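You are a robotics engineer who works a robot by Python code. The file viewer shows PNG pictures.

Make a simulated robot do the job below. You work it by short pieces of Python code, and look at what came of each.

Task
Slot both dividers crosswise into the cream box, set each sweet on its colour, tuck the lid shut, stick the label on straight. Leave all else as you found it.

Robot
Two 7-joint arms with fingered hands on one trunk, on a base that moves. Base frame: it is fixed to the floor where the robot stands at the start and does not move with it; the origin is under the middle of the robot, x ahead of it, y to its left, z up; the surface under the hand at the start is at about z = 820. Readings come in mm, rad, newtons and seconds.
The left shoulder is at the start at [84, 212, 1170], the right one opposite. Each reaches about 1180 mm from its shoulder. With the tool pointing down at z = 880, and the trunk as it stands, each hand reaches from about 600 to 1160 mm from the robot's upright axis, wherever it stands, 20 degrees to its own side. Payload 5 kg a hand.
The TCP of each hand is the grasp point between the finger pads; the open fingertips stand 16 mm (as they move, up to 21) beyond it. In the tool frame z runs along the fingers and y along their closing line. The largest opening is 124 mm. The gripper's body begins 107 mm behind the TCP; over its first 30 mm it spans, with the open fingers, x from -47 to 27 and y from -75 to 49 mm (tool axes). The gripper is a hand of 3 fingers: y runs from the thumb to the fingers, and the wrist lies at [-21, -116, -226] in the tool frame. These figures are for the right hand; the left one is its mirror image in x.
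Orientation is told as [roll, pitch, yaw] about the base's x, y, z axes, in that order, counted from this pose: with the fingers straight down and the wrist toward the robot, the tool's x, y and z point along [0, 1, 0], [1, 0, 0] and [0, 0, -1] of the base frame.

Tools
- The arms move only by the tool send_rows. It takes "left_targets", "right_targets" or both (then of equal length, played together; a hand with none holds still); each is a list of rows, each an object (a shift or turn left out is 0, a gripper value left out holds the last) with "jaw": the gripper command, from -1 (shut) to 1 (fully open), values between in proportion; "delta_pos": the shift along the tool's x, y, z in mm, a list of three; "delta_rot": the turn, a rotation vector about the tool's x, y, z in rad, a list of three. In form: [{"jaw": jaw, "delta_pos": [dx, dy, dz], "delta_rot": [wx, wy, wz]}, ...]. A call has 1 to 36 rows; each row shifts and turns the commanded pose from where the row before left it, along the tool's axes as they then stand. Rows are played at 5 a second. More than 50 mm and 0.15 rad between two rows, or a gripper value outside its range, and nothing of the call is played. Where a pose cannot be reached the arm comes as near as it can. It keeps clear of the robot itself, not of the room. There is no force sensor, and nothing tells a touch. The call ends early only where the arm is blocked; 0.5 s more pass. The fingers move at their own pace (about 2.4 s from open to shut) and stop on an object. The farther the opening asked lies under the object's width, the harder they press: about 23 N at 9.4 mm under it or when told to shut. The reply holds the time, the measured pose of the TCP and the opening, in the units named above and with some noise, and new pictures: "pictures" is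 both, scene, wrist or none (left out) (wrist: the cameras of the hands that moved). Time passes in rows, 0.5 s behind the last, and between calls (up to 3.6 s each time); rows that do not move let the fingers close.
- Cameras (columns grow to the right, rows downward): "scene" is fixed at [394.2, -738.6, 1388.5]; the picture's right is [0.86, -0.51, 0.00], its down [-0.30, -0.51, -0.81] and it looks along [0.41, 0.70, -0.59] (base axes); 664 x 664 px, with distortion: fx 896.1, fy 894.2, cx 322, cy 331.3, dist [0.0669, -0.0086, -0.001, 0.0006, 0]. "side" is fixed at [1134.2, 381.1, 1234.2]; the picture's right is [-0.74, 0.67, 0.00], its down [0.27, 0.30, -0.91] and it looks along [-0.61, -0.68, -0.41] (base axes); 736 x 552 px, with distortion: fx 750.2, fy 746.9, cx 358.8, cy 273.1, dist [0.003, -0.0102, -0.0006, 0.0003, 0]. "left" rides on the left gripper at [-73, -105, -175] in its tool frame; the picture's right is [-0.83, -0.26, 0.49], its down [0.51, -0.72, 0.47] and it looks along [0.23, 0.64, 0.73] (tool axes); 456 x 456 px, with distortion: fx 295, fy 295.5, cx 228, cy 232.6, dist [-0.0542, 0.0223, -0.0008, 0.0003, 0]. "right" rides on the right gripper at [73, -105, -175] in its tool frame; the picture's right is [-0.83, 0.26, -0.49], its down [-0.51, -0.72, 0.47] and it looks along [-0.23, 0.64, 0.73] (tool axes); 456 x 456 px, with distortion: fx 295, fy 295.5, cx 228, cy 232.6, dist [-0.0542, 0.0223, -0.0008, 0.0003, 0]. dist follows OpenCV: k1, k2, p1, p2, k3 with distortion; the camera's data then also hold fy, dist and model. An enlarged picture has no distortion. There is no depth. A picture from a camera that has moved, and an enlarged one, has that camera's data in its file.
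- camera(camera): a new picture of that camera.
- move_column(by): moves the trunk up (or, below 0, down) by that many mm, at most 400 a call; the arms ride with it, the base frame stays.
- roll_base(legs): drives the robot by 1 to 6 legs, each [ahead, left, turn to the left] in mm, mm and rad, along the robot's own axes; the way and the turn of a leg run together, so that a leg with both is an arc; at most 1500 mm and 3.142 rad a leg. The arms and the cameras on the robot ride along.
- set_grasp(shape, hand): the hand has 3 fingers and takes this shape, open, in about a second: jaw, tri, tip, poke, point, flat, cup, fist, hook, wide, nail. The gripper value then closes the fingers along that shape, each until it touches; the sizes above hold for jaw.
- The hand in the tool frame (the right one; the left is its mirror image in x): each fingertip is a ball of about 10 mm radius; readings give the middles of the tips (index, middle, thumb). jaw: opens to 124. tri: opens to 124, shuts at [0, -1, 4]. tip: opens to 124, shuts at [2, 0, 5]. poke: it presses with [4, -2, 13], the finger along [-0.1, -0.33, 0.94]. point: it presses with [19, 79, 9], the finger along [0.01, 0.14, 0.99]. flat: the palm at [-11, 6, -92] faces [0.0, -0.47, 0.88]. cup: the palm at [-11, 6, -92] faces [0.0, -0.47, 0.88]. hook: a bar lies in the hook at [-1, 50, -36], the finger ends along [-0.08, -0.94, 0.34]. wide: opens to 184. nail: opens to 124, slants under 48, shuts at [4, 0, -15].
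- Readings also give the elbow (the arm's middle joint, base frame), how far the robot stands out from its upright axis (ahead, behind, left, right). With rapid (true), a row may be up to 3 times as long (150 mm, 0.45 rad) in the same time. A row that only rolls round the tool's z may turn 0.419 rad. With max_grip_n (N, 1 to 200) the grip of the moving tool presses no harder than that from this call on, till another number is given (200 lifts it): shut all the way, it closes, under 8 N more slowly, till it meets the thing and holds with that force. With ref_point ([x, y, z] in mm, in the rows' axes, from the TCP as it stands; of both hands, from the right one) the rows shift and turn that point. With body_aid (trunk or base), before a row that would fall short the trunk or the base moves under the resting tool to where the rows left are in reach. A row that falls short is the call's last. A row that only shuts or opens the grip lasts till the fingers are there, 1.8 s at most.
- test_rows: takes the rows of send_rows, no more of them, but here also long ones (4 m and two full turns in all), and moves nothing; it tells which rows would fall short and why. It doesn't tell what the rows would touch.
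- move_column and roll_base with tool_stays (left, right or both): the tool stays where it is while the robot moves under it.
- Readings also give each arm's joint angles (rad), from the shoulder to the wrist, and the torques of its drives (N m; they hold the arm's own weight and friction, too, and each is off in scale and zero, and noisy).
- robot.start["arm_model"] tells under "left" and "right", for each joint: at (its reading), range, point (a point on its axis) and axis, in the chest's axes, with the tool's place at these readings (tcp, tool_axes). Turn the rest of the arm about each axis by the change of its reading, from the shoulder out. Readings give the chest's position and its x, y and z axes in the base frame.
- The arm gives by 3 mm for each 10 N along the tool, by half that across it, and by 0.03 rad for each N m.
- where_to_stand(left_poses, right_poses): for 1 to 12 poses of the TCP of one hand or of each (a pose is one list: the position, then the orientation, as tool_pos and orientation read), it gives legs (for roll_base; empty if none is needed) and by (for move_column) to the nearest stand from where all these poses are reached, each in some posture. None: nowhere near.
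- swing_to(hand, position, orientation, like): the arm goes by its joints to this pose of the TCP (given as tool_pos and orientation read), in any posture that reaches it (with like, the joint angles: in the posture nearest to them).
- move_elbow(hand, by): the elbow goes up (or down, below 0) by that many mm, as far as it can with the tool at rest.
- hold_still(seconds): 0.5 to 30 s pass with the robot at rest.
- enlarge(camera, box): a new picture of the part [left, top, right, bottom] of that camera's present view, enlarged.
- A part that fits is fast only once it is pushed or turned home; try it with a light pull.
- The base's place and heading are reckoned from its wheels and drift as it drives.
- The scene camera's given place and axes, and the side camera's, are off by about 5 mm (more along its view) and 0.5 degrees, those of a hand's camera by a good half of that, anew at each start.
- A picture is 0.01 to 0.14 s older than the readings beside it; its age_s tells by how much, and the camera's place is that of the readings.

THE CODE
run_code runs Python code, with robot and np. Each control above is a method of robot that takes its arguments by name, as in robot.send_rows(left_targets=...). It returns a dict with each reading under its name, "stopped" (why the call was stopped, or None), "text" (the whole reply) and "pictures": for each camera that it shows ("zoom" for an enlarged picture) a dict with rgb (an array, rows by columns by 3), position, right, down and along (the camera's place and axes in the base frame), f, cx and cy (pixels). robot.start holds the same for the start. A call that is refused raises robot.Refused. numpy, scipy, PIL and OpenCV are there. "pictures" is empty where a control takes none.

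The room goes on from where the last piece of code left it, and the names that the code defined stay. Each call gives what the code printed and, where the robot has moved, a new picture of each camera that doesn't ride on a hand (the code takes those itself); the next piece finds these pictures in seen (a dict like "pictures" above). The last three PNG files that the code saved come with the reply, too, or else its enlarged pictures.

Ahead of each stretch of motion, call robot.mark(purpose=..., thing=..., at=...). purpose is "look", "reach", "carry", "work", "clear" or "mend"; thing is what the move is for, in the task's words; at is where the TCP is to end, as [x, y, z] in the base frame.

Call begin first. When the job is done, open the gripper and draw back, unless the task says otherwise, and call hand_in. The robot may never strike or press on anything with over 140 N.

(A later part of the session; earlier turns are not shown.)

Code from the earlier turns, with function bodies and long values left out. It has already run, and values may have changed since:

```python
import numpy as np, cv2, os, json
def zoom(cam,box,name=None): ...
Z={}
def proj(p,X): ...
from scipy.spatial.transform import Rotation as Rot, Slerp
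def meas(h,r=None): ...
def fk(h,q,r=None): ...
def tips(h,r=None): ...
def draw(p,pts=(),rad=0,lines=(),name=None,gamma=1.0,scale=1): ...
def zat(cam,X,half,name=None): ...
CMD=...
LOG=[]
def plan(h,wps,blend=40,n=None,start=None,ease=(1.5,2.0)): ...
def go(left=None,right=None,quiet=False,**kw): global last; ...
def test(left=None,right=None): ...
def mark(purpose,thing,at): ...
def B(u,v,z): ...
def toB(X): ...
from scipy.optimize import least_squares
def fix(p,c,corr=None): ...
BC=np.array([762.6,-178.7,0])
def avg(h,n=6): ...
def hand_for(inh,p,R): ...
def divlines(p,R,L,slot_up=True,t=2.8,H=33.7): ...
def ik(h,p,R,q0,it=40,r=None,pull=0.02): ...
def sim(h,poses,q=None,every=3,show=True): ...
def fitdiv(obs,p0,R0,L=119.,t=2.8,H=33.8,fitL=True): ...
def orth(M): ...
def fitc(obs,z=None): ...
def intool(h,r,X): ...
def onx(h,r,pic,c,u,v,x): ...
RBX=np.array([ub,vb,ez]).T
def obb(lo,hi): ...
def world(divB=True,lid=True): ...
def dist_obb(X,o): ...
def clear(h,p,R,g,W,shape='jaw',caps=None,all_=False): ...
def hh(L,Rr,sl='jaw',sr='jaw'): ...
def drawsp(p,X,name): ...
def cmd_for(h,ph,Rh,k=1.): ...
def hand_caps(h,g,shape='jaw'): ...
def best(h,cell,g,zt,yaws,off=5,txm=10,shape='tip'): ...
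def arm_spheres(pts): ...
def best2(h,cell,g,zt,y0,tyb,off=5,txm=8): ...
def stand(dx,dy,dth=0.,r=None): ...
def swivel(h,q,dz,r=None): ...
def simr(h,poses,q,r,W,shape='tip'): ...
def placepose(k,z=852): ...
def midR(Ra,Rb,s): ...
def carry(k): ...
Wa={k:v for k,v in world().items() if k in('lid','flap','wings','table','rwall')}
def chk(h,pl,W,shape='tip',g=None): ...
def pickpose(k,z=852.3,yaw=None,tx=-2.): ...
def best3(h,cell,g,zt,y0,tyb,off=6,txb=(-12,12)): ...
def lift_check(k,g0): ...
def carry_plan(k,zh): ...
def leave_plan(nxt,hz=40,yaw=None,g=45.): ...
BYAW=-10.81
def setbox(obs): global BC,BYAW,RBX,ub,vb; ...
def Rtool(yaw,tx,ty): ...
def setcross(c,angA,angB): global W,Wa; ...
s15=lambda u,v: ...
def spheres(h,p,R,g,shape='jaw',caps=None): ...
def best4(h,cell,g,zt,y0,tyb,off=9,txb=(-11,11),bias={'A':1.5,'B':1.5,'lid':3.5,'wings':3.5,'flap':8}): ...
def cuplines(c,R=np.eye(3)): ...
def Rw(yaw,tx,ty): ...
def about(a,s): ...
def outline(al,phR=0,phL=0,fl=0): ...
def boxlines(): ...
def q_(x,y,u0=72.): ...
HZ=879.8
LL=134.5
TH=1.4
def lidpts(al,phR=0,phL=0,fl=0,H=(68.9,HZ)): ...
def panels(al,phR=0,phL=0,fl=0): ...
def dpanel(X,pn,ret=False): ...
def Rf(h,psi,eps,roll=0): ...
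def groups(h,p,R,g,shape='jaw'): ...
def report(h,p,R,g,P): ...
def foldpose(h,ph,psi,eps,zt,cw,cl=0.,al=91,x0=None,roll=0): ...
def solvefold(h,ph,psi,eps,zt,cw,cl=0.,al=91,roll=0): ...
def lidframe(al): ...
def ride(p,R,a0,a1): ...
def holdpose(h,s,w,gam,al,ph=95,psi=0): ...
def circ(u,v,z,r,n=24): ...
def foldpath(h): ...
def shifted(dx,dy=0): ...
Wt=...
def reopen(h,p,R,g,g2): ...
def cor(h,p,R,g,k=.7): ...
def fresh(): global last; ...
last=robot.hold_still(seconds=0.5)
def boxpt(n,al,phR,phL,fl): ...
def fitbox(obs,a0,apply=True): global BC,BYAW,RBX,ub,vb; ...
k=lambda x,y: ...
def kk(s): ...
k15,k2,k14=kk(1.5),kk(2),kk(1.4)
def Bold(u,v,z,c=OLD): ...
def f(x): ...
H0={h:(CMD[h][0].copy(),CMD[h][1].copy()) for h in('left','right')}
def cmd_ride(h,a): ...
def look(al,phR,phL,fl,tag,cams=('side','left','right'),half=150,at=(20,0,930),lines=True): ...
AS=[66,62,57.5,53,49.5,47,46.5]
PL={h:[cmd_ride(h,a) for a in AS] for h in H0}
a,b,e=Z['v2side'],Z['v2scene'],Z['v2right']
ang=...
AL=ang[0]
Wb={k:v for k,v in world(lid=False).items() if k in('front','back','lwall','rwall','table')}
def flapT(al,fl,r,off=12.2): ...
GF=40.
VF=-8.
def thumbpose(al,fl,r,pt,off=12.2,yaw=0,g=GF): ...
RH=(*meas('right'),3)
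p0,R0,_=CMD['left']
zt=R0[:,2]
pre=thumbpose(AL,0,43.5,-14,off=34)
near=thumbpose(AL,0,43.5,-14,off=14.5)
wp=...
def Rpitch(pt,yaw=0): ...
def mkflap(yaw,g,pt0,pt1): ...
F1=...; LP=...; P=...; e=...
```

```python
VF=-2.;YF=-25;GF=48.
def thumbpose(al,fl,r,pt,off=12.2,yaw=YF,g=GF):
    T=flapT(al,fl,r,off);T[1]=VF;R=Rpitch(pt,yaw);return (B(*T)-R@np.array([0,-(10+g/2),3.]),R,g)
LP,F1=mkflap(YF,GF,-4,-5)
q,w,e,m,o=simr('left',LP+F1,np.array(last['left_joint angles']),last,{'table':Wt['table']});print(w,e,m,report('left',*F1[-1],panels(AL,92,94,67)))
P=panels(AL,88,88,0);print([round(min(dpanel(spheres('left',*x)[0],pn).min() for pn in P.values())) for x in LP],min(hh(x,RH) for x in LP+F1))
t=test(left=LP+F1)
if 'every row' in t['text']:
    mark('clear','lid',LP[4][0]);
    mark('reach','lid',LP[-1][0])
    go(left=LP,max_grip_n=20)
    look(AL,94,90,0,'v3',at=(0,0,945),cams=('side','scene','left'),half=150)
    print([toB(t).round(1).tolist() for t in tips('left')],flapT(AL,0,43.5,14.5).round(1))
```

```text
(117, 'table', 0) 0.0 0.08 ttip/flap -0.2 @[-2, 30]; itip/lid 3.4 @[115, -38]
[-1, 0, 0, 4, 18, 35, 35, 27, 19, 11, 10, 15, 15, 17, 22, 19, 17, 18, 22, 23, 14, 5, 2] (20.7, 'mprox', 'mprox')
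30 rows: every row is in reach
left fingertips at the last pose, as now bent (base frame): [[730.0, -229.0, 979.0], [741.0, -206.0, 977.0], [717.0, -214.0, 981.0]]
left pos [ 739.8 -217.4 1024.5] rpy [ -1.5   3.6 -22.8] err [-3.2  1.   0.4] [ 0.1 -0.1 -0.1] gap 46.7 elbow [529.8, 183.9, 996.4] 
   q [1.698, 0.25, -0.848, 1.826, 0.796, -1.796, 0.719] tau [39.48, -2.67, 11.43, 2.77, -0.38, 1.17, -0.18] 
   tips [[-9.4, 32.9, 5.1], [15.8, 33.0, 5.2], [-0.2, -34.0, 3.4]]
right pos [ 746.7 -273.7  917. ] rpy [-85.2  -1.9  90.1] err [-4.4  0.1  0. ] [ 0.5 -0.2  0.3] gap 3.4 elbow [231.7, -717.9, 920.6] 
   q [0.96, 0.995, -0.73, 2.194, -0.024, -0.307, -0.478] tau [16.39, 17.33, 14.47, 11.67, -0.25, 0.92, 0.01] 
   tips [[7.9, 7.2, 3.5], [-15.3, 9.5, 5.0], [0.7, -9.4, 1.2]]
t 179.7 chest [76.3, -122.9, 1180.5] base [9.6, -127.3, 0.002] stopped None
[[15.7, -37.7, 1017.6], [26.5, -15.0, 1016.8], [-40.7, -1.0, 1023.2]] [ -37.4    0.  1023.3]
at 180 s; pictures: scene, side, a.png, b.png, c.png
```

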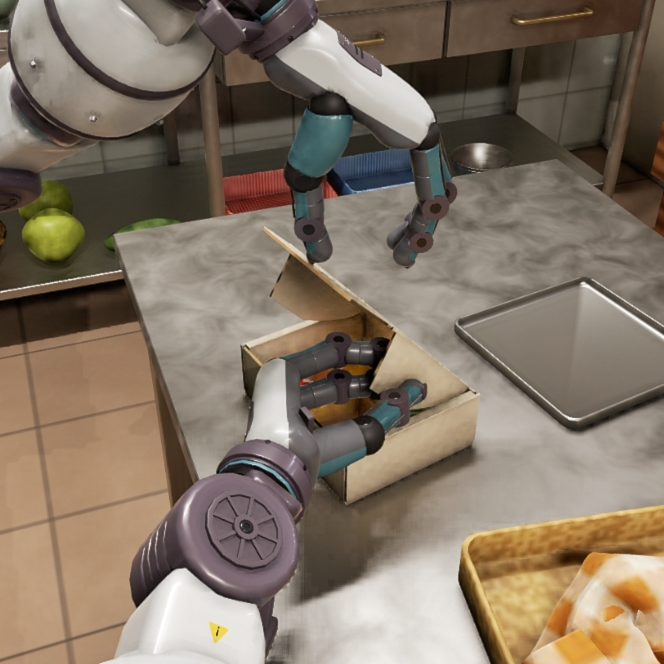

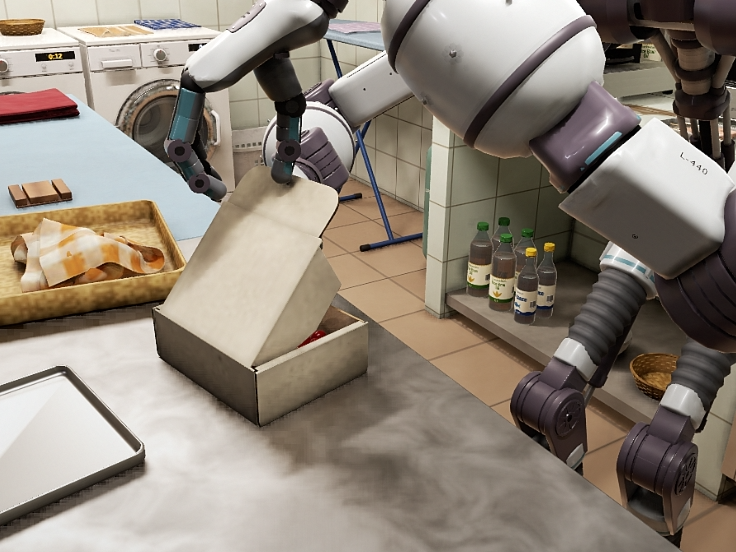

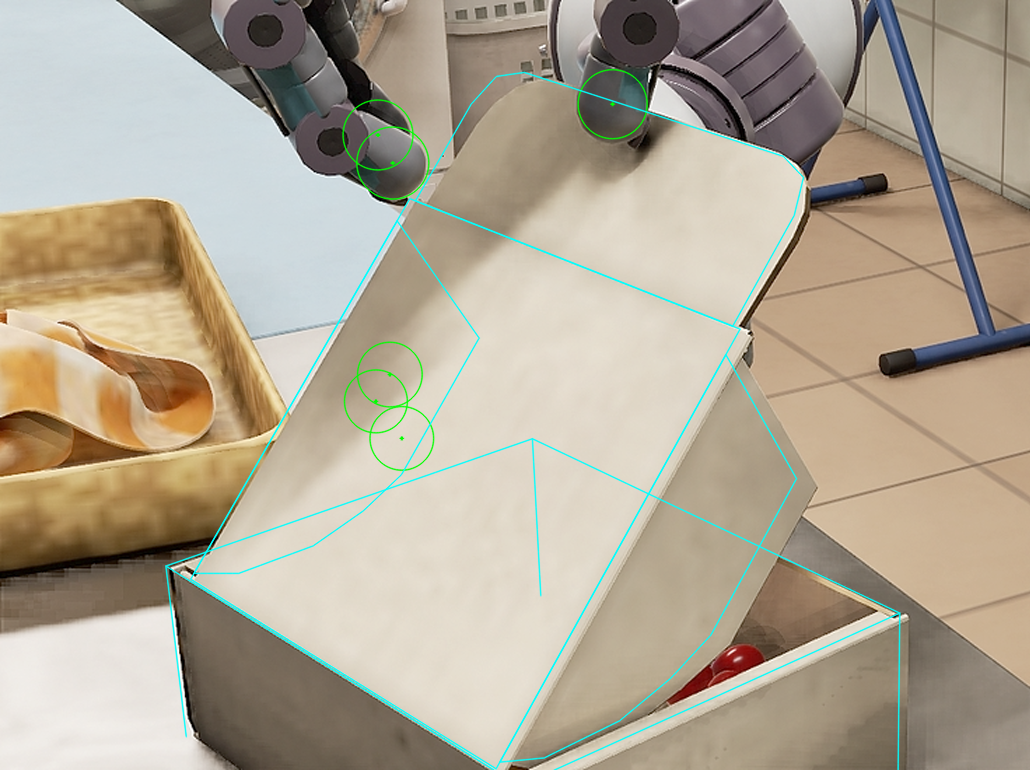

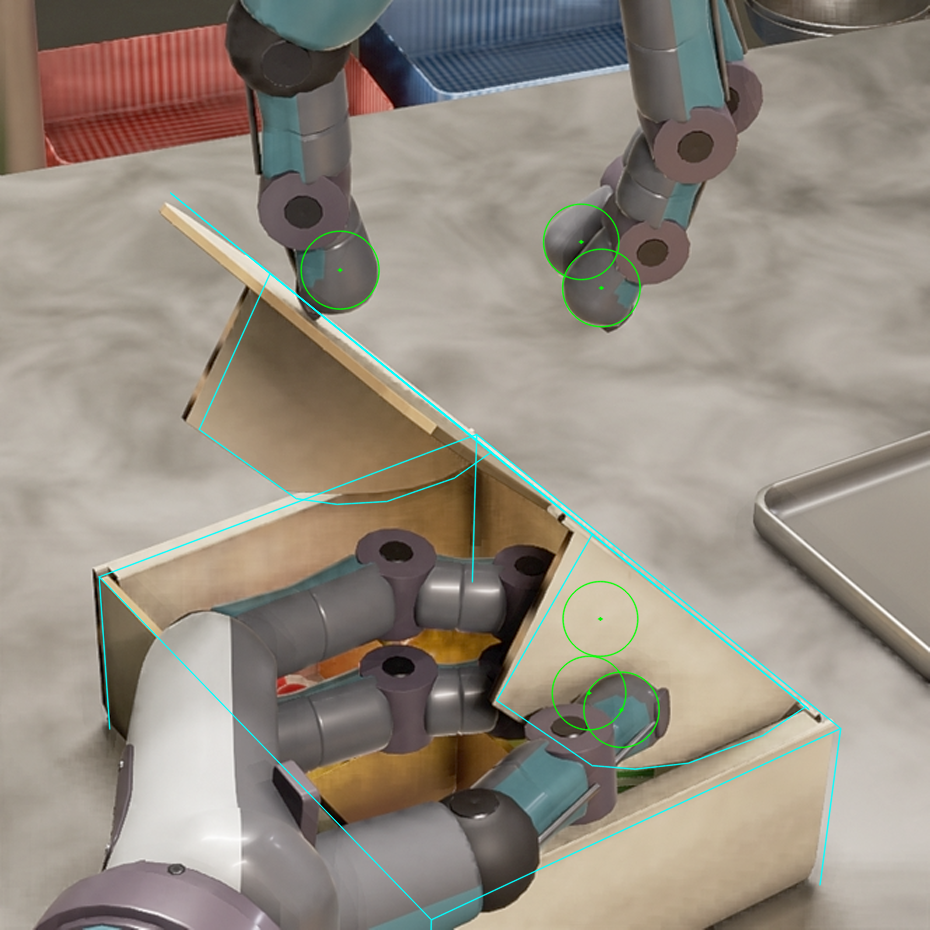

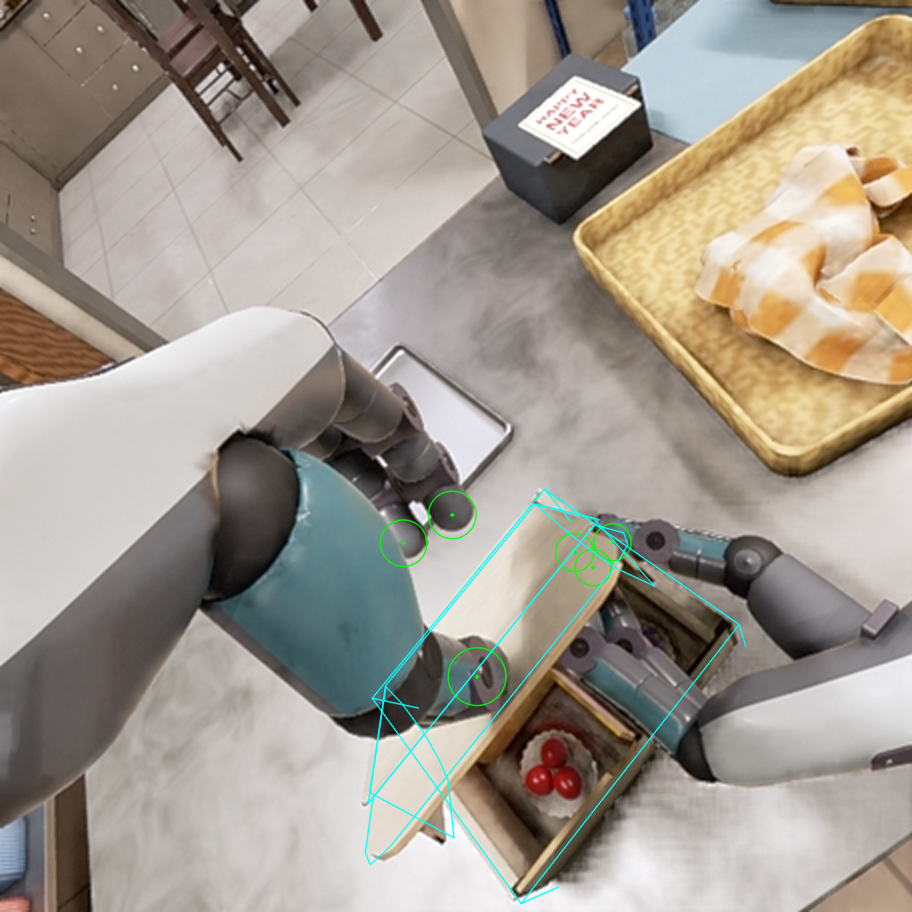

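```python
Z['lab2']=fix(zoom('left',[232,15,337,120]),'left');draw(Z['lab2'],name='a.png',gamma=.7,scale=2)
a,b,e=Z['v3side'],Z['v3scene'],Z['v3left']
ang=fitbox([('BR',a,k14(170,566)),('BRb',a,k14(194,736)),('FL',a,k14(908,615)),('CL',a,k14(749,333)),('WL1',a,k14(816,488)),
 ('BR',b,k14(832,723)),('BRb',b,k14(812,878)),('CR',b,k14(557,513)),('WR1',b,k14(494,700)),('WL1',b,k14(185,416)),('TL1',b,k14(165,208)),('TR1',b,k14(432,430)),('FL',b,k14(94,569)),('FLb',b,k14(106,730)),('FL',e,k2(516,895)),('FR',e,k2(738,626))],[48,94,88,3])
Z['u1']=fix(zat('scene',toB(tips('left')[2]) @ np.eye(3) *0+tips('left')[2],45),'scene');draw(Z['u1'],pts=[tips('left')[2]],rad=10,lines=outline(*ang),name='b.png',gamma=.7,scale=1.4)
Z['u2']=fix(zat('side',B(20,85,890),60),'side');draw(Z['u2'],lines=outline(*ang)+boxlines(),name='c.png',gamma=.6,scale=1.4)
```

```text
box [ 748.5 -199.2] yaw 2.25 al,phR,phL,fl [48.6 91.6 83.3  4.2] res mm [('BR', [0.2, 0.5]), ('BRb', [-1.0, 0.6]), ('FL', [-0.6, 0.2]), ('CL', [-0.5, -0.3]), ('WL1', [0.0, -0.1]), ('BR', [0.4, 0.3]), ('BRb', [0.4, 0.5]), ('CR', [2.6, 1.3]), ('WR1', [-0.3, 0.3]), ('WL1', [-0.2, 0.1]), ('TL1', [0.5, 0.7]), ('TR1', [-5.1, -4.4]), ('FL', [0.0, 0.9]), ('FLb', [-0.4, -2.1]), ('FL', [0.6, 6.3]), ('FR', [-0.9, 1.3])]
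at 180 s; pictures: a.png, b.png, c.png
```

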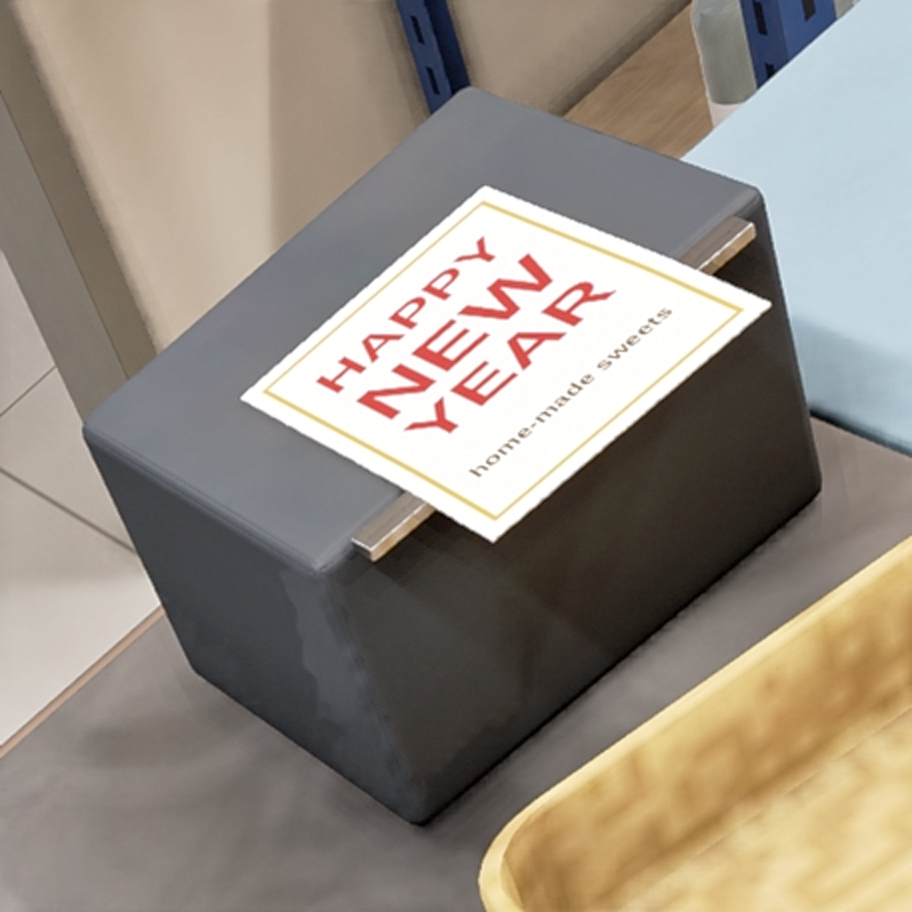

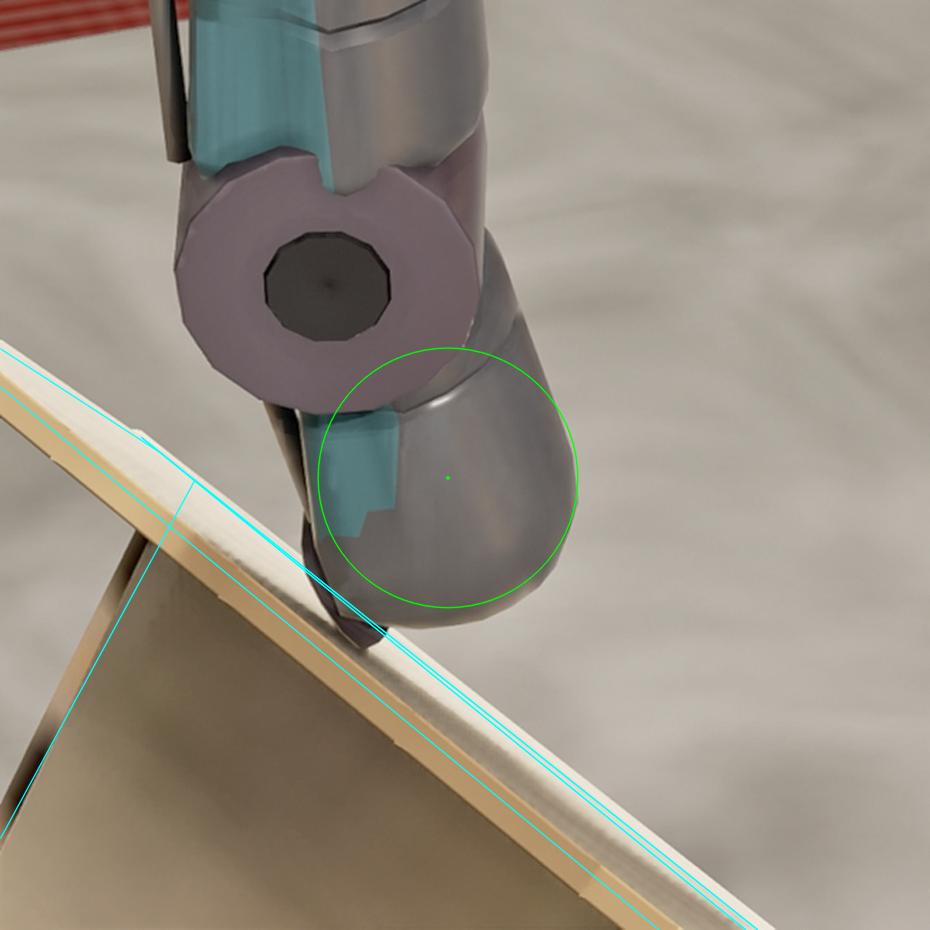

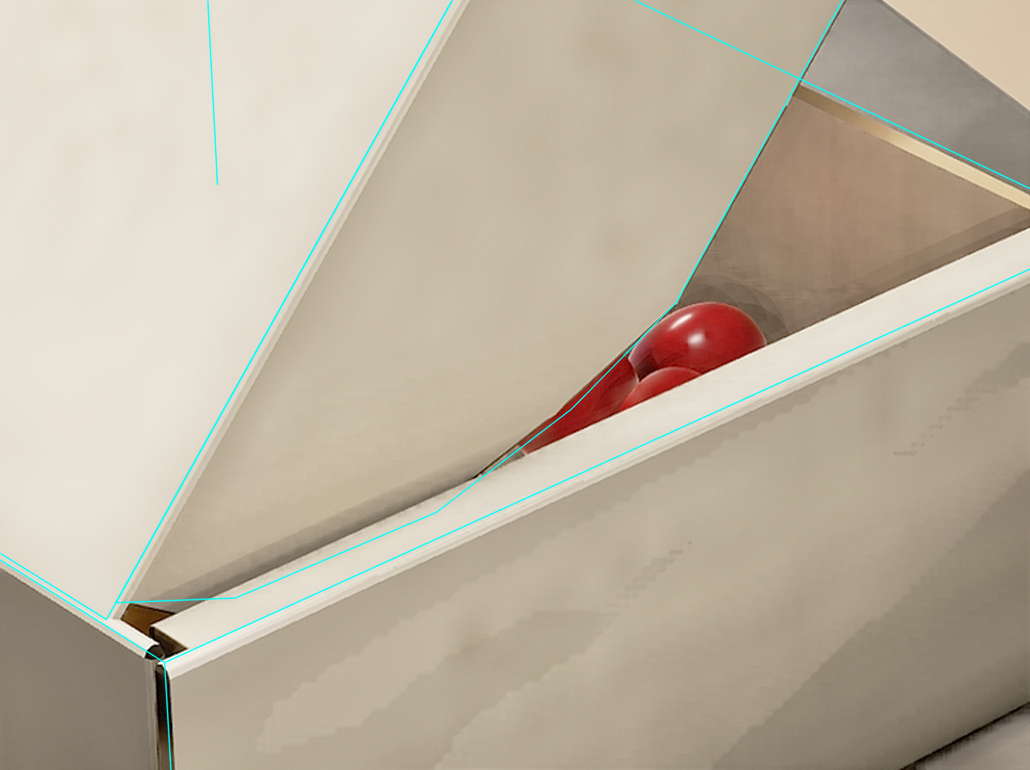

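```python
AL=ang[0]
ERR={h:(meas(h)[0]-CMD[h][0],Rot.from_matrix(meas(h)[1]@CMD[h][1].T).as_rotvec()) for h in('left','right')}
RH=(*meas('right'),3);F1=[]
for fl in(9,18,28,38,48,57,64,68):
    pt=-4-2*fl/68;t=np.radians(fl-26-(pt+4));r=39.5-14*np.sin(t);off=max(12.2,1.4+14*np.cos(t))
    x=thumbpose(AL,fl,r,pt,off=off);P=panels(AL,92,88,fl)
    print(fl,round(r,1),round(off,1),toB(x[0]).round(1),report('left',*x,P),hh(x,RH)[0],'holder',round(dpanel(spheres('right',*RH)[0],P['flap']).min(),1))
    F1.append(cor('left',*x,k=.8))
print(toB(CMD['left'][0]).round(1),toB(F1[0][0]).round(1))
mark('work','lid',F1[-1][0])
go(left=F1,max_grip_n=20)
look(AL,92,86,68,'v4',at=(0,0,930),cams=('side','scene','left'),half=150)
print([toB(t).round(1).tolist() for t in tips('left')],flapT(AL,68,r,off).round(1))
```

```text
9 43.5 14.8 [ -13.2  -16.4 1020.6] ttip/flap 2.4 @[-2, 44] 60.4 holder 32.1
18 41.3 15.3 [ -16.9  -16.4 1015.5] ttip/flap 2.9 @[-2, 41] 54.6 holder 32.0
28 38.8 15.4 [ -20.   -16.4 1009.2] ttip/flap 3.0 @[-2, 39] 47.8 holder 31.9
38 36.3 15.0 [ -22.   -16.4 1002.4] ttip/flap 2.6 @[-2, 36] 40.7 holder 29.4
48 33.9 14.2 [-22.9 -16.4 995.4] ttip/flap 1.8 @[-2, 34] 33.5 holder 21.7
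57 31.9 13.2 [-22.6 -16.4 989. ] ttip/flap 0.8 @[-2, 32]; itip/lid 6.4 @[120, -38] 27.1 holder 14.8
64 30.5 12.2 [-21.7 -16.4 984.2] ttip/flap -0.2 @[-2, 31]; itip/lid 3.7 @[116, -38] 22.4 holder 9.4
68 29.8 12.2 [-21.2 -16.4 982.1] ttip/flap -0.2 @[-2, 30]; itip/lid 2.7 @[114, -38] 20.4 holder 6.3
[  -6.2  -19.  1024.1] [ -10.6  -17.2 1020.3]
left pos [ 728.4 -216.6  983.6] rpy [ -2.8   5.8 -22.9] err [-2.1  0.5  1.8] [ 0.   0.3 -0.1] gap 48.0 elbow [519.4, 189.1, 970.1] 
   q [1.637, 0.264, -0.86, 1.847, 0.791, -1.782, 0.73] tau [35.82, -1.73, 9.11, 3.68, -0.45, 1.29, -0.16] 
   tips [[-9.4, 32.9, 5.1], [15.8, 33.0, 5.2], [0.7, -36.6, 3.4]]
right pos [ 749.3 -274.2  916.2] rpy [-85.4  -1.7  90.1] err [-1.8 -0.4 -0.8] [ 0.3 -0.4  0.2] gap 3.4 elbow [231.1, -722.1, 920.1] 
   q [0.958, 0.991, -0.728, 2.192, -0.028, -0.305, -0.48] tau [18.21, 18.46, 17.82, 13.98, -0.7, 1.6, 0.1] 
   tips [[7.9, 7.2, 3.5], [-14.6, 8.0, 4.3], [3.0, -9.7, 2.5]]
t 181.7 chest [76.4, -122.8, 1180.5] base [9.6, -127.3, 0.002] stopped None
[[4.4, -39.0, 975.7], [15.0, -16.2, 974.4], [-53.8, -0.5, 983.9]] [-52.2   0.  982.3]
at 182 s; pictures: scene, side, a.png, b.png, c.png
```

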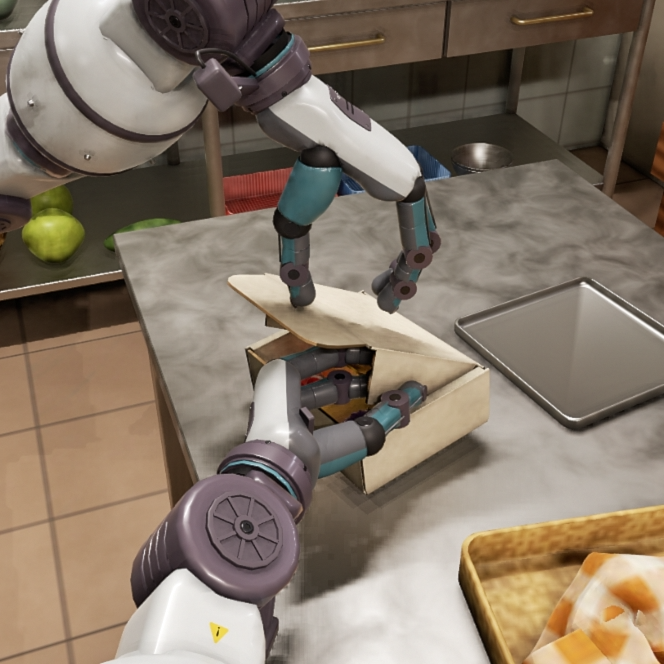

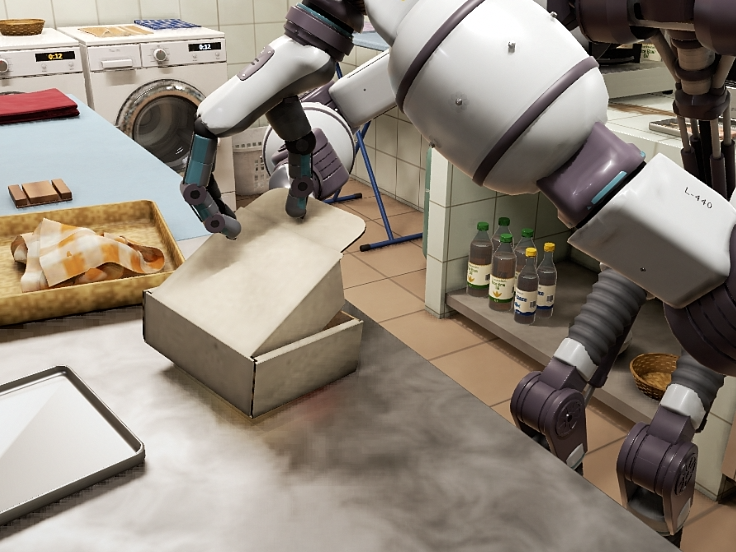

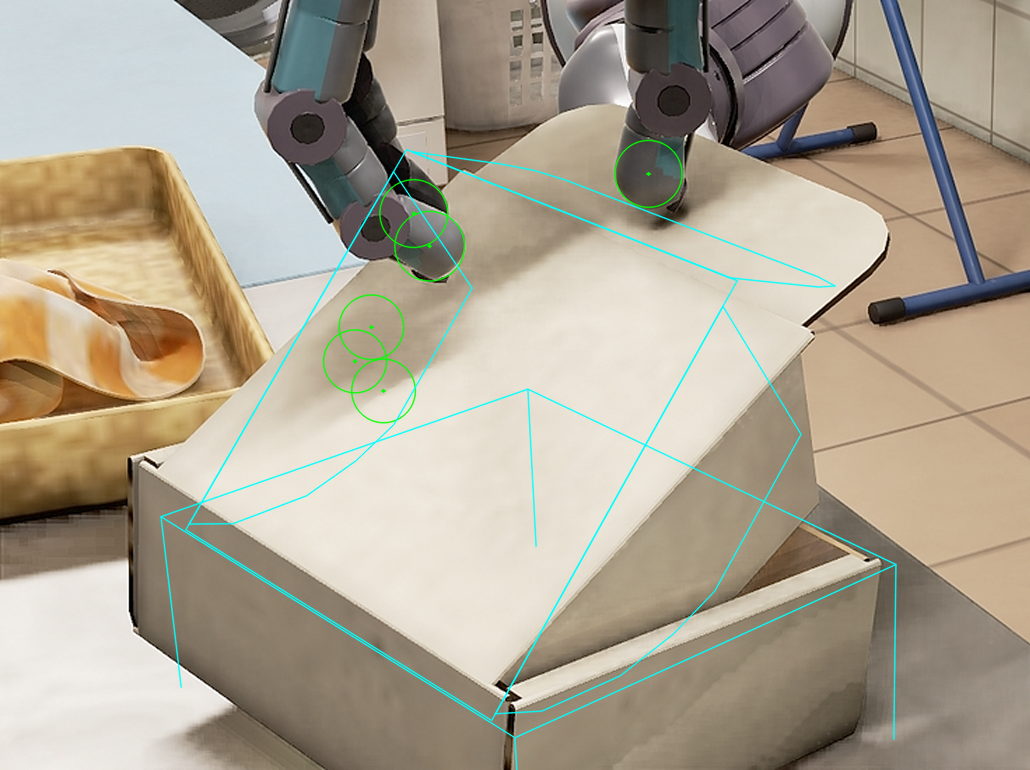

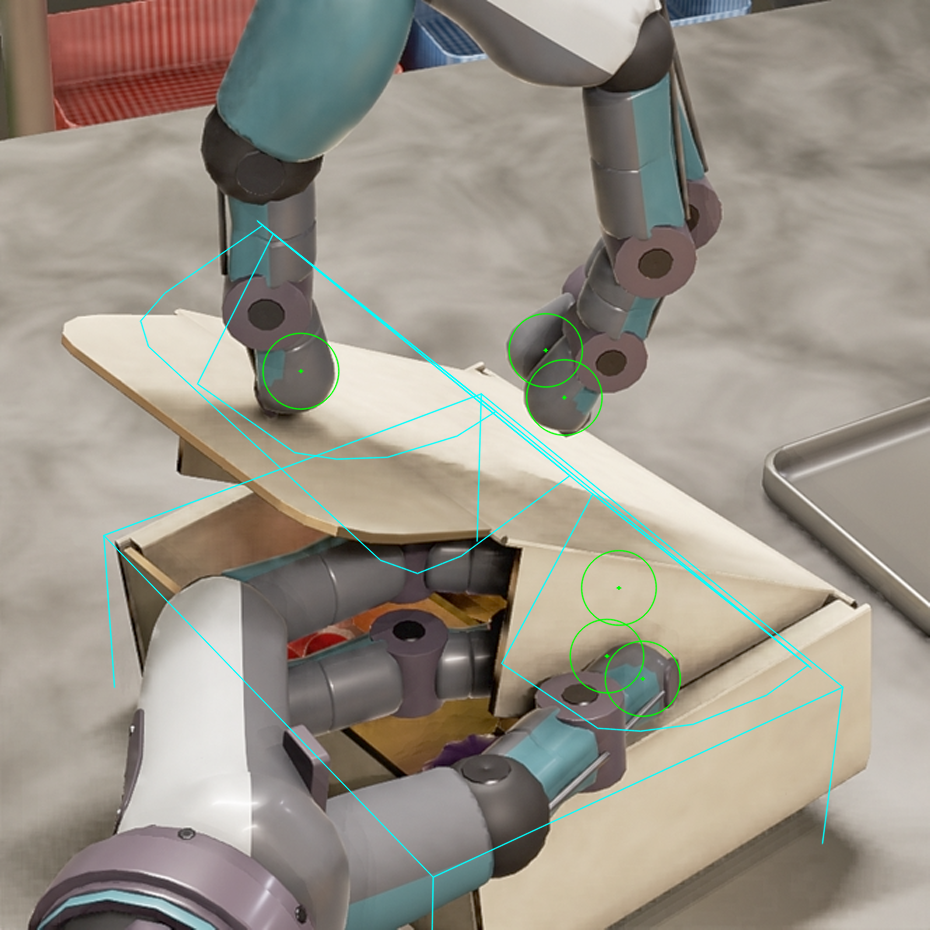

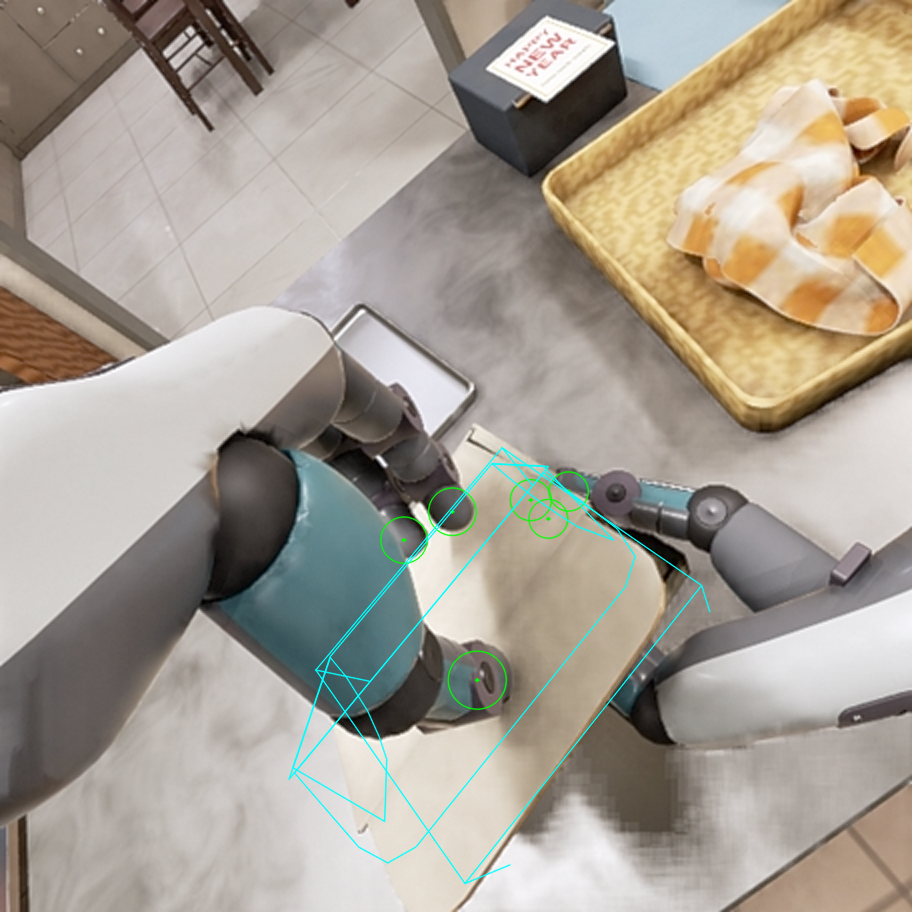

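```python
def fit6(obs,a0,x0=None,quiet=False):
    x0=np.r_[BC[:2],0,0,0,BYAW,a0] if x0 is None else x0
    def T(x):
        R=Rot.from_euler('xyz',x[3:6],degrees=True).as_matrix();return lambda b:np.r_[x[:2],820+x[2]]+R@(np.array(b)-[0,0,820])
    def f(x):
        t=T(x);out=[]
        for n,p,uv in obs:
            X=t(boxpt(n,*x[6:]));out.append((proj(p,X)[0]-uv)*np.dot(X-p['position'],p['along'])/p['f'])
        return np.r_[np.concatenate(out),(x[6:]-a0)*.005]
    s=least_squares(f,x0,loss='soft_l1');x=s.x;t=T(x)
    if not quiet: print('centre',x[:3].round(1),'roll,pitch,yaw',x[3:6].round(1),'al,phR,phL,fl',x[6:].round(1),'\n corners z',{n:round(t(boxpt(n,*x[6:]))[2]-820.3,1) for n in('FLb','FRb','BLb','BRb')},'\n res',[(o[0],e.round(1).tolist()) for o,e in zip(obs,s.fun[:2*len(obs)].reshape(-1,2))])
    return x,t
a,b,e=Z['v4side'],Z['v4scene'],Z['v4left']
X6,T6=fit6([('BR',a,k14(129,458)),('BRb',a,k14(133,628)),('BL',a,k14(511,706)),('FL',a,k14(882,560)),('FLb',a,k14(859,729)),('CL',a,k14(811,334)),('CR',a,k14(461,171)),('WL1',a,k14(818,503)),('TL0',a,k14(884,258)),
 ('BR',b,k14(870,606)),('BRb',b,k14(865,768)),('CR',b,k14(496,536)),('CL',b,k14(178,312)),('WR1',b,k14(494,713)),('WL1',b,k14(179,473)),('TL1',b,k14(64,340)),('TR1',b,k14(335,531)),('FL',b,k14(116,540)),('BL',b,k14(481,364)),('BR',e,k2(473,427))],[40,92,86,8])
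# force estimates from the drives
def force(h,r1,r0):
    q=np.array(r1[h+'_joint angles']);p,R,pts,axs=fk(h,q,r1);J=np.cross(axs,p-pts)/1000
    dt=np.array(r1[h+'_joint torques'])-np.array(r0[h+'_joint torques'])
    return dt.round(2),np.linalg.lstsq(J[4:6],dt[4:6],rcond=None)[0].round(1),np.linalg.lstsq(J,dt,rcond=None)[0].round(1)
print(force('right',LOG[-1],LOG[-2]),force('left',LOG[-1],LOG[-2]))
Z['u3']=fix(zoom('right',[0,0,456,456]),'right');draw(Z['u3'],name='a.png',gamma=.6,scale=2)
Z['u4']=fix(zat('scene',B(-20,-40,900),75),'scene');draw(Z['u4'],name='b.png',gamma=.6,scale=1.4)
```

```text
centre [ 758.1 -204.5   12.5] roll,pitch,yaw [-4.2 -3.9  5.2] al,phR,phL,fl [33.9 94.1 86.2 11.6] 
 corners z {'FLb': np.float64(1.2), 'FRb': np.float64(14.2), 'BLb': np.float64(10.9), 'BRb': np.float64(23.9)} 
 res [('BR', [0.2, -0.1]), ('BRb', [-0.4, 1.4]), ('BL', [1.0, -0.1]), ('FL', [-0.6, -1.1]), ('FLb', [-0.1, 0.2]), ('CL', [0.1, -0.4]), ('CR', [0.4, 0.1]), ('WL1', [-0.5, 0.3]), ('TL0', [0.5, 1.4]), ('BR', [-0.2, 0.1]), ('BRb', [1.0, 0.2]), ('CR', [3.2, 0.8]), ('CL', [0.1, -0.0]), ('WR1', [0.4, -0.4]), ('WL1', [0.1, -0.7]), ('TL1', [-0.2, 0.1]), ('TR1', [-6.3, -2.1]), ('FL', [-0.3, 0.1]), ('BL', [-0.4, -0.3]), ('BR', [1.1, -0.6])]
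(array([ 1.8,  1.1,  3.4,  2.3, -0.5,  0.7,  0.1]), array([0.4, 0.7, 4.5]), array([-5.1, -3.6,  5.5])) (array([-3.7,  0.9, -2.3,  0.9, -0.1,  0.1,  0. ]), array([ 0.4, -0.3,  0.2]), array([-3.1,  1.1, -4.2]))
at 182 s; pictures: a.png, b.png
```

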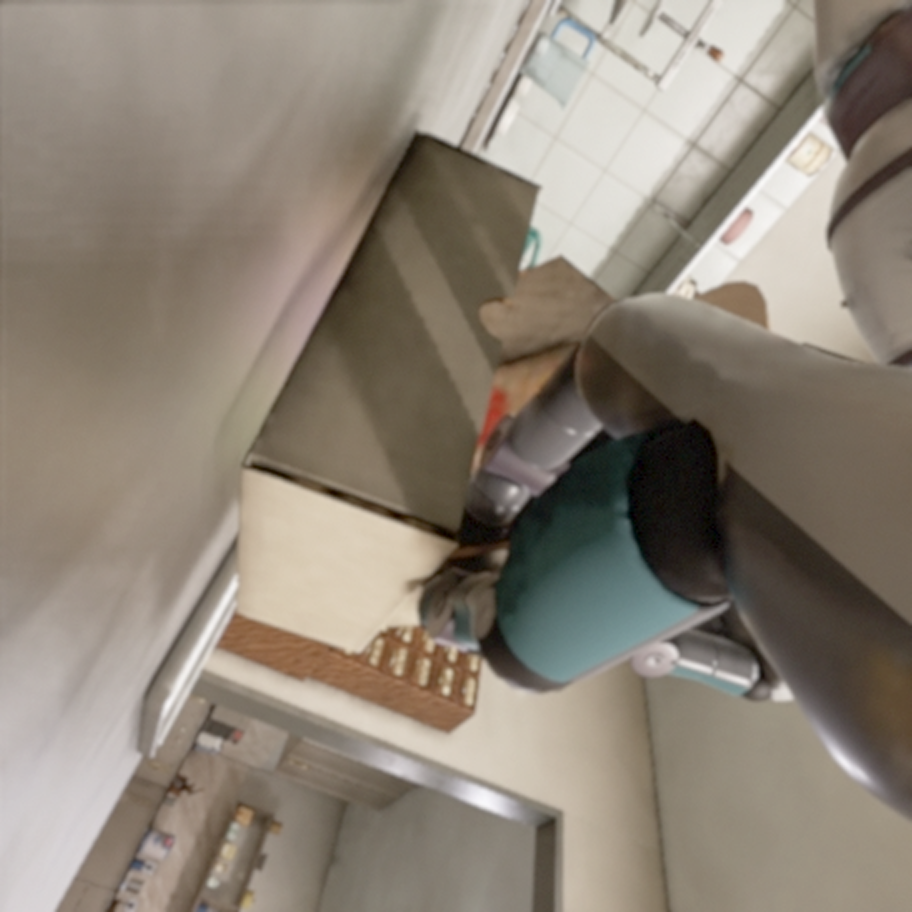

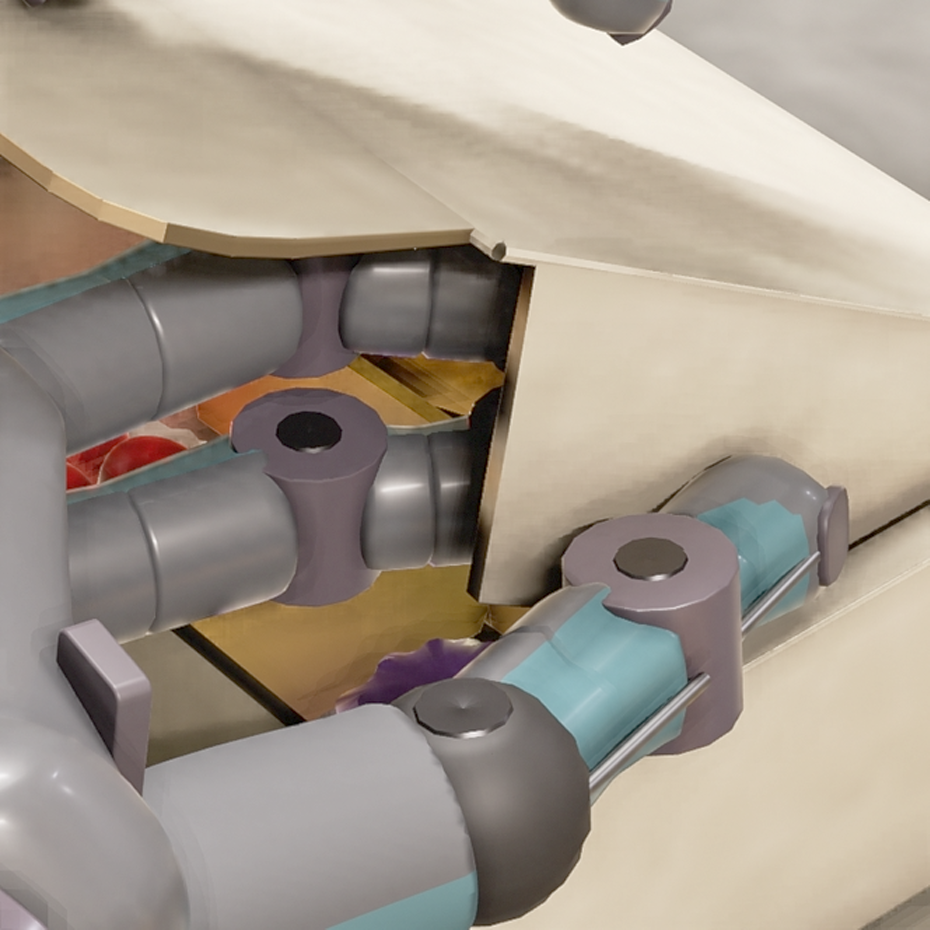

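```python
Rb6=Rot.from_euler('xyz',X6[3:6],degrees=True).as_matrix()
H,es,en,ev=lidpts(X6[6]);Ml=Rb6@np.array([es,ev,en]).T;ol=T6(H)
pr_,Rr_=meas('right');loc=Ml.T@(pr_-ol);print('pinch in lid frame',loc.round(1),[ (Ml.T@(t-ol)).round(1).tolist() for t in tips('right')]);print('left tips in lid frame',[(Ml.T@(t-ol)).round(1).tolist() for t in tips('left')])
for a in(40,44,48):
    _,es2,en2,_=lidpts(a);print(a,'pinch z',round(HZ+loc[0]*es2[2]+loc[2]*en2[2],1),'now',pr_[2],'u',round(68.9+loc[0]*es2[0]+loc[2]*en2[0],1),'now',toB(pr_).round(1))
def fulpose(al,s,v,eps,roll,g,psi=0,pen=0):
    R=Rf('right',psi,eps,roll);o,M=lidframe(al);tipc=o+M@np.array([s,v,11.7]);p=tipc-R@np.array([-16,9+g/2,4.])
    X,nm,th,fi=groups('right',p,R,g);d=((X[fi][:,:3]-o)@M[:,2]-X[fi][:,3]-TH).min()
    return p-(d+pen)*M[:,2],R,g
for al,s,eps,roll,g in[(48,120,-10,25,54),(48,120,-10,-25,54),(48,120,-15,-30,54),(48,120,-15,30,54),(52,120,-15,30,54),(48,120,-20,35,56),(48,112,-15,30,54)]:
    x=fulpose(al,s,-33,eps,roll,g);X,nm=spheres('right',*x)
    fm=next(f for f in range(0,150) if dpanel(X,panels(al,88,86,f)['flap']).min()<1.5)
    q,ep,er,pts=ik('right',x[0],x[1],last['right_joint angles'],it=100)
    print(al,s,eps,roll,toB(x[0]).round(),'flap max',fm,clear('right',*x,{**Wb,'table':Wt['table']},'jaw',all_=True)[:2],report('right',*x,panels(al,88,86,0)),np.round(q,2).tolist(),round(ep,1),pts[3].round(),pts[5].round())
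```

```text
pinch in lid frame [ 75.8 -74.6  27.4] [[69.1, -66.9, 32.1], [77.9, -68.6, 11.5], [72.5, -84.1, 30.4]]
left tips in lid frame [[99.6, -43.4, -30.3], [89.6, -21.1, -36.4], [154.0, -2.9, -11.9]]
40 pinch z 907.5 now 916.2 u -6.8 now [ -2.1 -75.  916.2]
44 pinch z 912.7 now 916.2 u -4.7 now [ -2.1 -75.  916.2]
48 pinch z 917.7 now 916.2 u -2.2 now [ -2.1 -75.  916.2]
48 120 -10 25 [-19. -59. 931.] flap max 36 [(-26.9, 'table', 'cam'), (4.8, 'rwall', 'tprox')] ttip/wR 1.7 @[82, 37]; mtip/lid 0.0 @[119, -33]; mdip/flap 3.3 @[-21, 0] [0.58, 0.56, -0.3, 2.09, -0.36, 0.17, -0.34] 0.0 [ 137. -580.  760.] [ 519. -381.  863.]
48 120 -10 -25 [-24. -72. 961.] flap max 73 [(32.0, 'front', 'ipip'), (46.1, 'rwall', 'iprox')] mtip/lid -0.0 @[119, -33] [1.19, 1.11, -0.98, 2.3, -0.13, -0.47, -0.77] 0.0 [ 255. -748.  988.] [ 497. -377.  989.]
48 120 -15 -30 [-25. -72. 964.] flap max 79 [(29.2, 'front', 'ipip'), (41.2, 'rwall', 'iprox')] mtip/lid 0.0 @[119, -33]; mtip/flap 8.0 @[-33, 0] [1.17, 1.09, -0.98, 2.3, -0.24, -0.5, -0.81] 0.0 [ 254. -744.  979.] [ 492. -371.  979.]
48 120 -15 30 [-16. -56. 929.] flap max 35 [(-27.9, 'table', 'wrist'), (-8.5, 'front', 'tprox')] ttip/wR -2.4 @[76, 36]; mtip/lid -0.0 @[119, -33]; mdip/flap 4.2 @[-23, 1] [0.55, 0.43, -0.23, 2.01, -0.38, 0.34, -0.36] 0.0 [ 128. -527.  732.] [ 532. -375.  833.]
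52 120 -15 30 [-10. -56. 935.] flap max 42 [(-29.6, 'table', 'wrist'), (-6.6, 'rwall', 'tprox')] ttip/wR -2.3 @[74, 33]; mtip/lid -0.0 @[119, -33]; mdip/flap 5.3 @[-23, 1] [0.57, 0.44, -0.24, 2.01, -0.38, 0.33, -0.35] 0.0 [ 136. -529.  734.] [ 538. -375.  839.]
48 120 -20 35 [-12. -54. 927.] flap max 38 [(-44.9, 'table', 'wrist'), (-16.4, 'front', 'tprox')] ttip/wR -5.3 @[68, 34]; mtip/lid 0.0 @[119, -33]; mdip/flap 5.5 @[-24, 2] [0.55, 0.34, -0.19, 1.93, -0.35, 0.51, -0.41] 0.1 [ 129. -486.  716.] [ 547. -368.  804.]
48 112 -15 30 [-11. -56. 923.] flap max 56 [(-34.8, 'table', 'wrist'), (-11.9, 'front', 'tprox')] ttip/wR -2.4 @[68, 36]; mtip/lid 0.0 @[111, -33]; mdip/flap 6.3 @[-20, 0] [0.56, 0.43, -0.23, 1.99, -0.38, 0.35, -0.37] 0.0 [ 131. -524.  731.] [ 537. -375.  827.]
at 182 s; pictures: none, as the robot has not moved
```

```python
pR,RR,_=CMD['right'];pL,RL,gL=CMD['left'];ax=Rr_[:,1]
SR=[];SL=[];th0=tips('left')[2]
for s in(.06,.2,.4,.6,.8,.94,1.):
    D=Rot.from_rotvec(ax*np.radians(13.5*s)).as_matrix();dz=np.array([-1.5*s,0,-5.2*s])
    SR.append((pR+dz,D@RR,0.))
    th=pr_+dz+D@(th0-pr_)+D@(-Ml[:,2])*(9*s)
    SL.append((pL+(th-th0),RL,gL))
print('eps',np.degrees(np.arcsin(-SR[-1][1][2,2])).round(1),toB(SL[-1][0]).round(1),clear('right',pr_+dz,D@Rr_,3,{**Wb,'table':Wt['table']},'jaw',all_=True)[:3])
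# left fingers against the lid at the end
o2=pr_+dz+D@(ol-pr_);print([((D@Ml).T@(t+SL[-1][0]-pL-o2)).round(1).tolist() for t in tips('left')])
mark('mend','cream box',SR[-1][0])
go(left=SL,right=SR,max_grip_n=14)
look(43,92,86,3,'v5',at=(0,0,920),cams=('side','scene','right'),half=150)
```

```text
eps 18.5 [  2.7 -17.4 994. ] [(17.8, 'rwall', 'itip'), (26.3, 'front', 'iprox'), (52.9, 'table', 'cam')]
[[106.6, -44.9, -51.4], [97.6, -22.8, -59.7], [154.0, -2.9, -20.9]]
left pos [ 748.6 -214.3  993.5] rpy [ -2.6   5.4 -22.7] err [-3.3  2.1 -0.5] [ 0.  -0.1  0. ] gap 48.0 elbow [522.7, 186.3, 982.6] 
   q [1.66, 0.255, -0.852, 1.792, 0.794, -1.766, 0.698] tau [38.79, -2.22, 11.51, 4.53, -0.33, 1.27, -0.09] 
   tips [[-9.4, 32.9, 5.1], [15.8, 33.0, 5.2], [-0.5, -34.7, 5.1]]
right pos [ 746.  -272.8  911.2] rpy [-71.7  -1.8  90. ] err [-3.6  1.  -0.6] [ 0.4 -0.3  0.1] gap 4.8 elbow [270.0, -743.1, 990.3] 
   q [1.234, 1.086, -0.955, 2.21, 0.33, -0.426, -0.506] tau [17.82, 15.7, 15.83, 8.94, -0.62, 1.33, 0.21] 
   tips [[7.9, 7.2, 3.5], [-15.3, 10.5, 5.0], [1.9, -11.4, 1.7]]
t 183.8 chest [76.4, -122.9, 1180.5] base [9.6, -127.3, 0.002] stopped None
at 184 s; pictures: scene, side, a.png, b.png, c.png
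```

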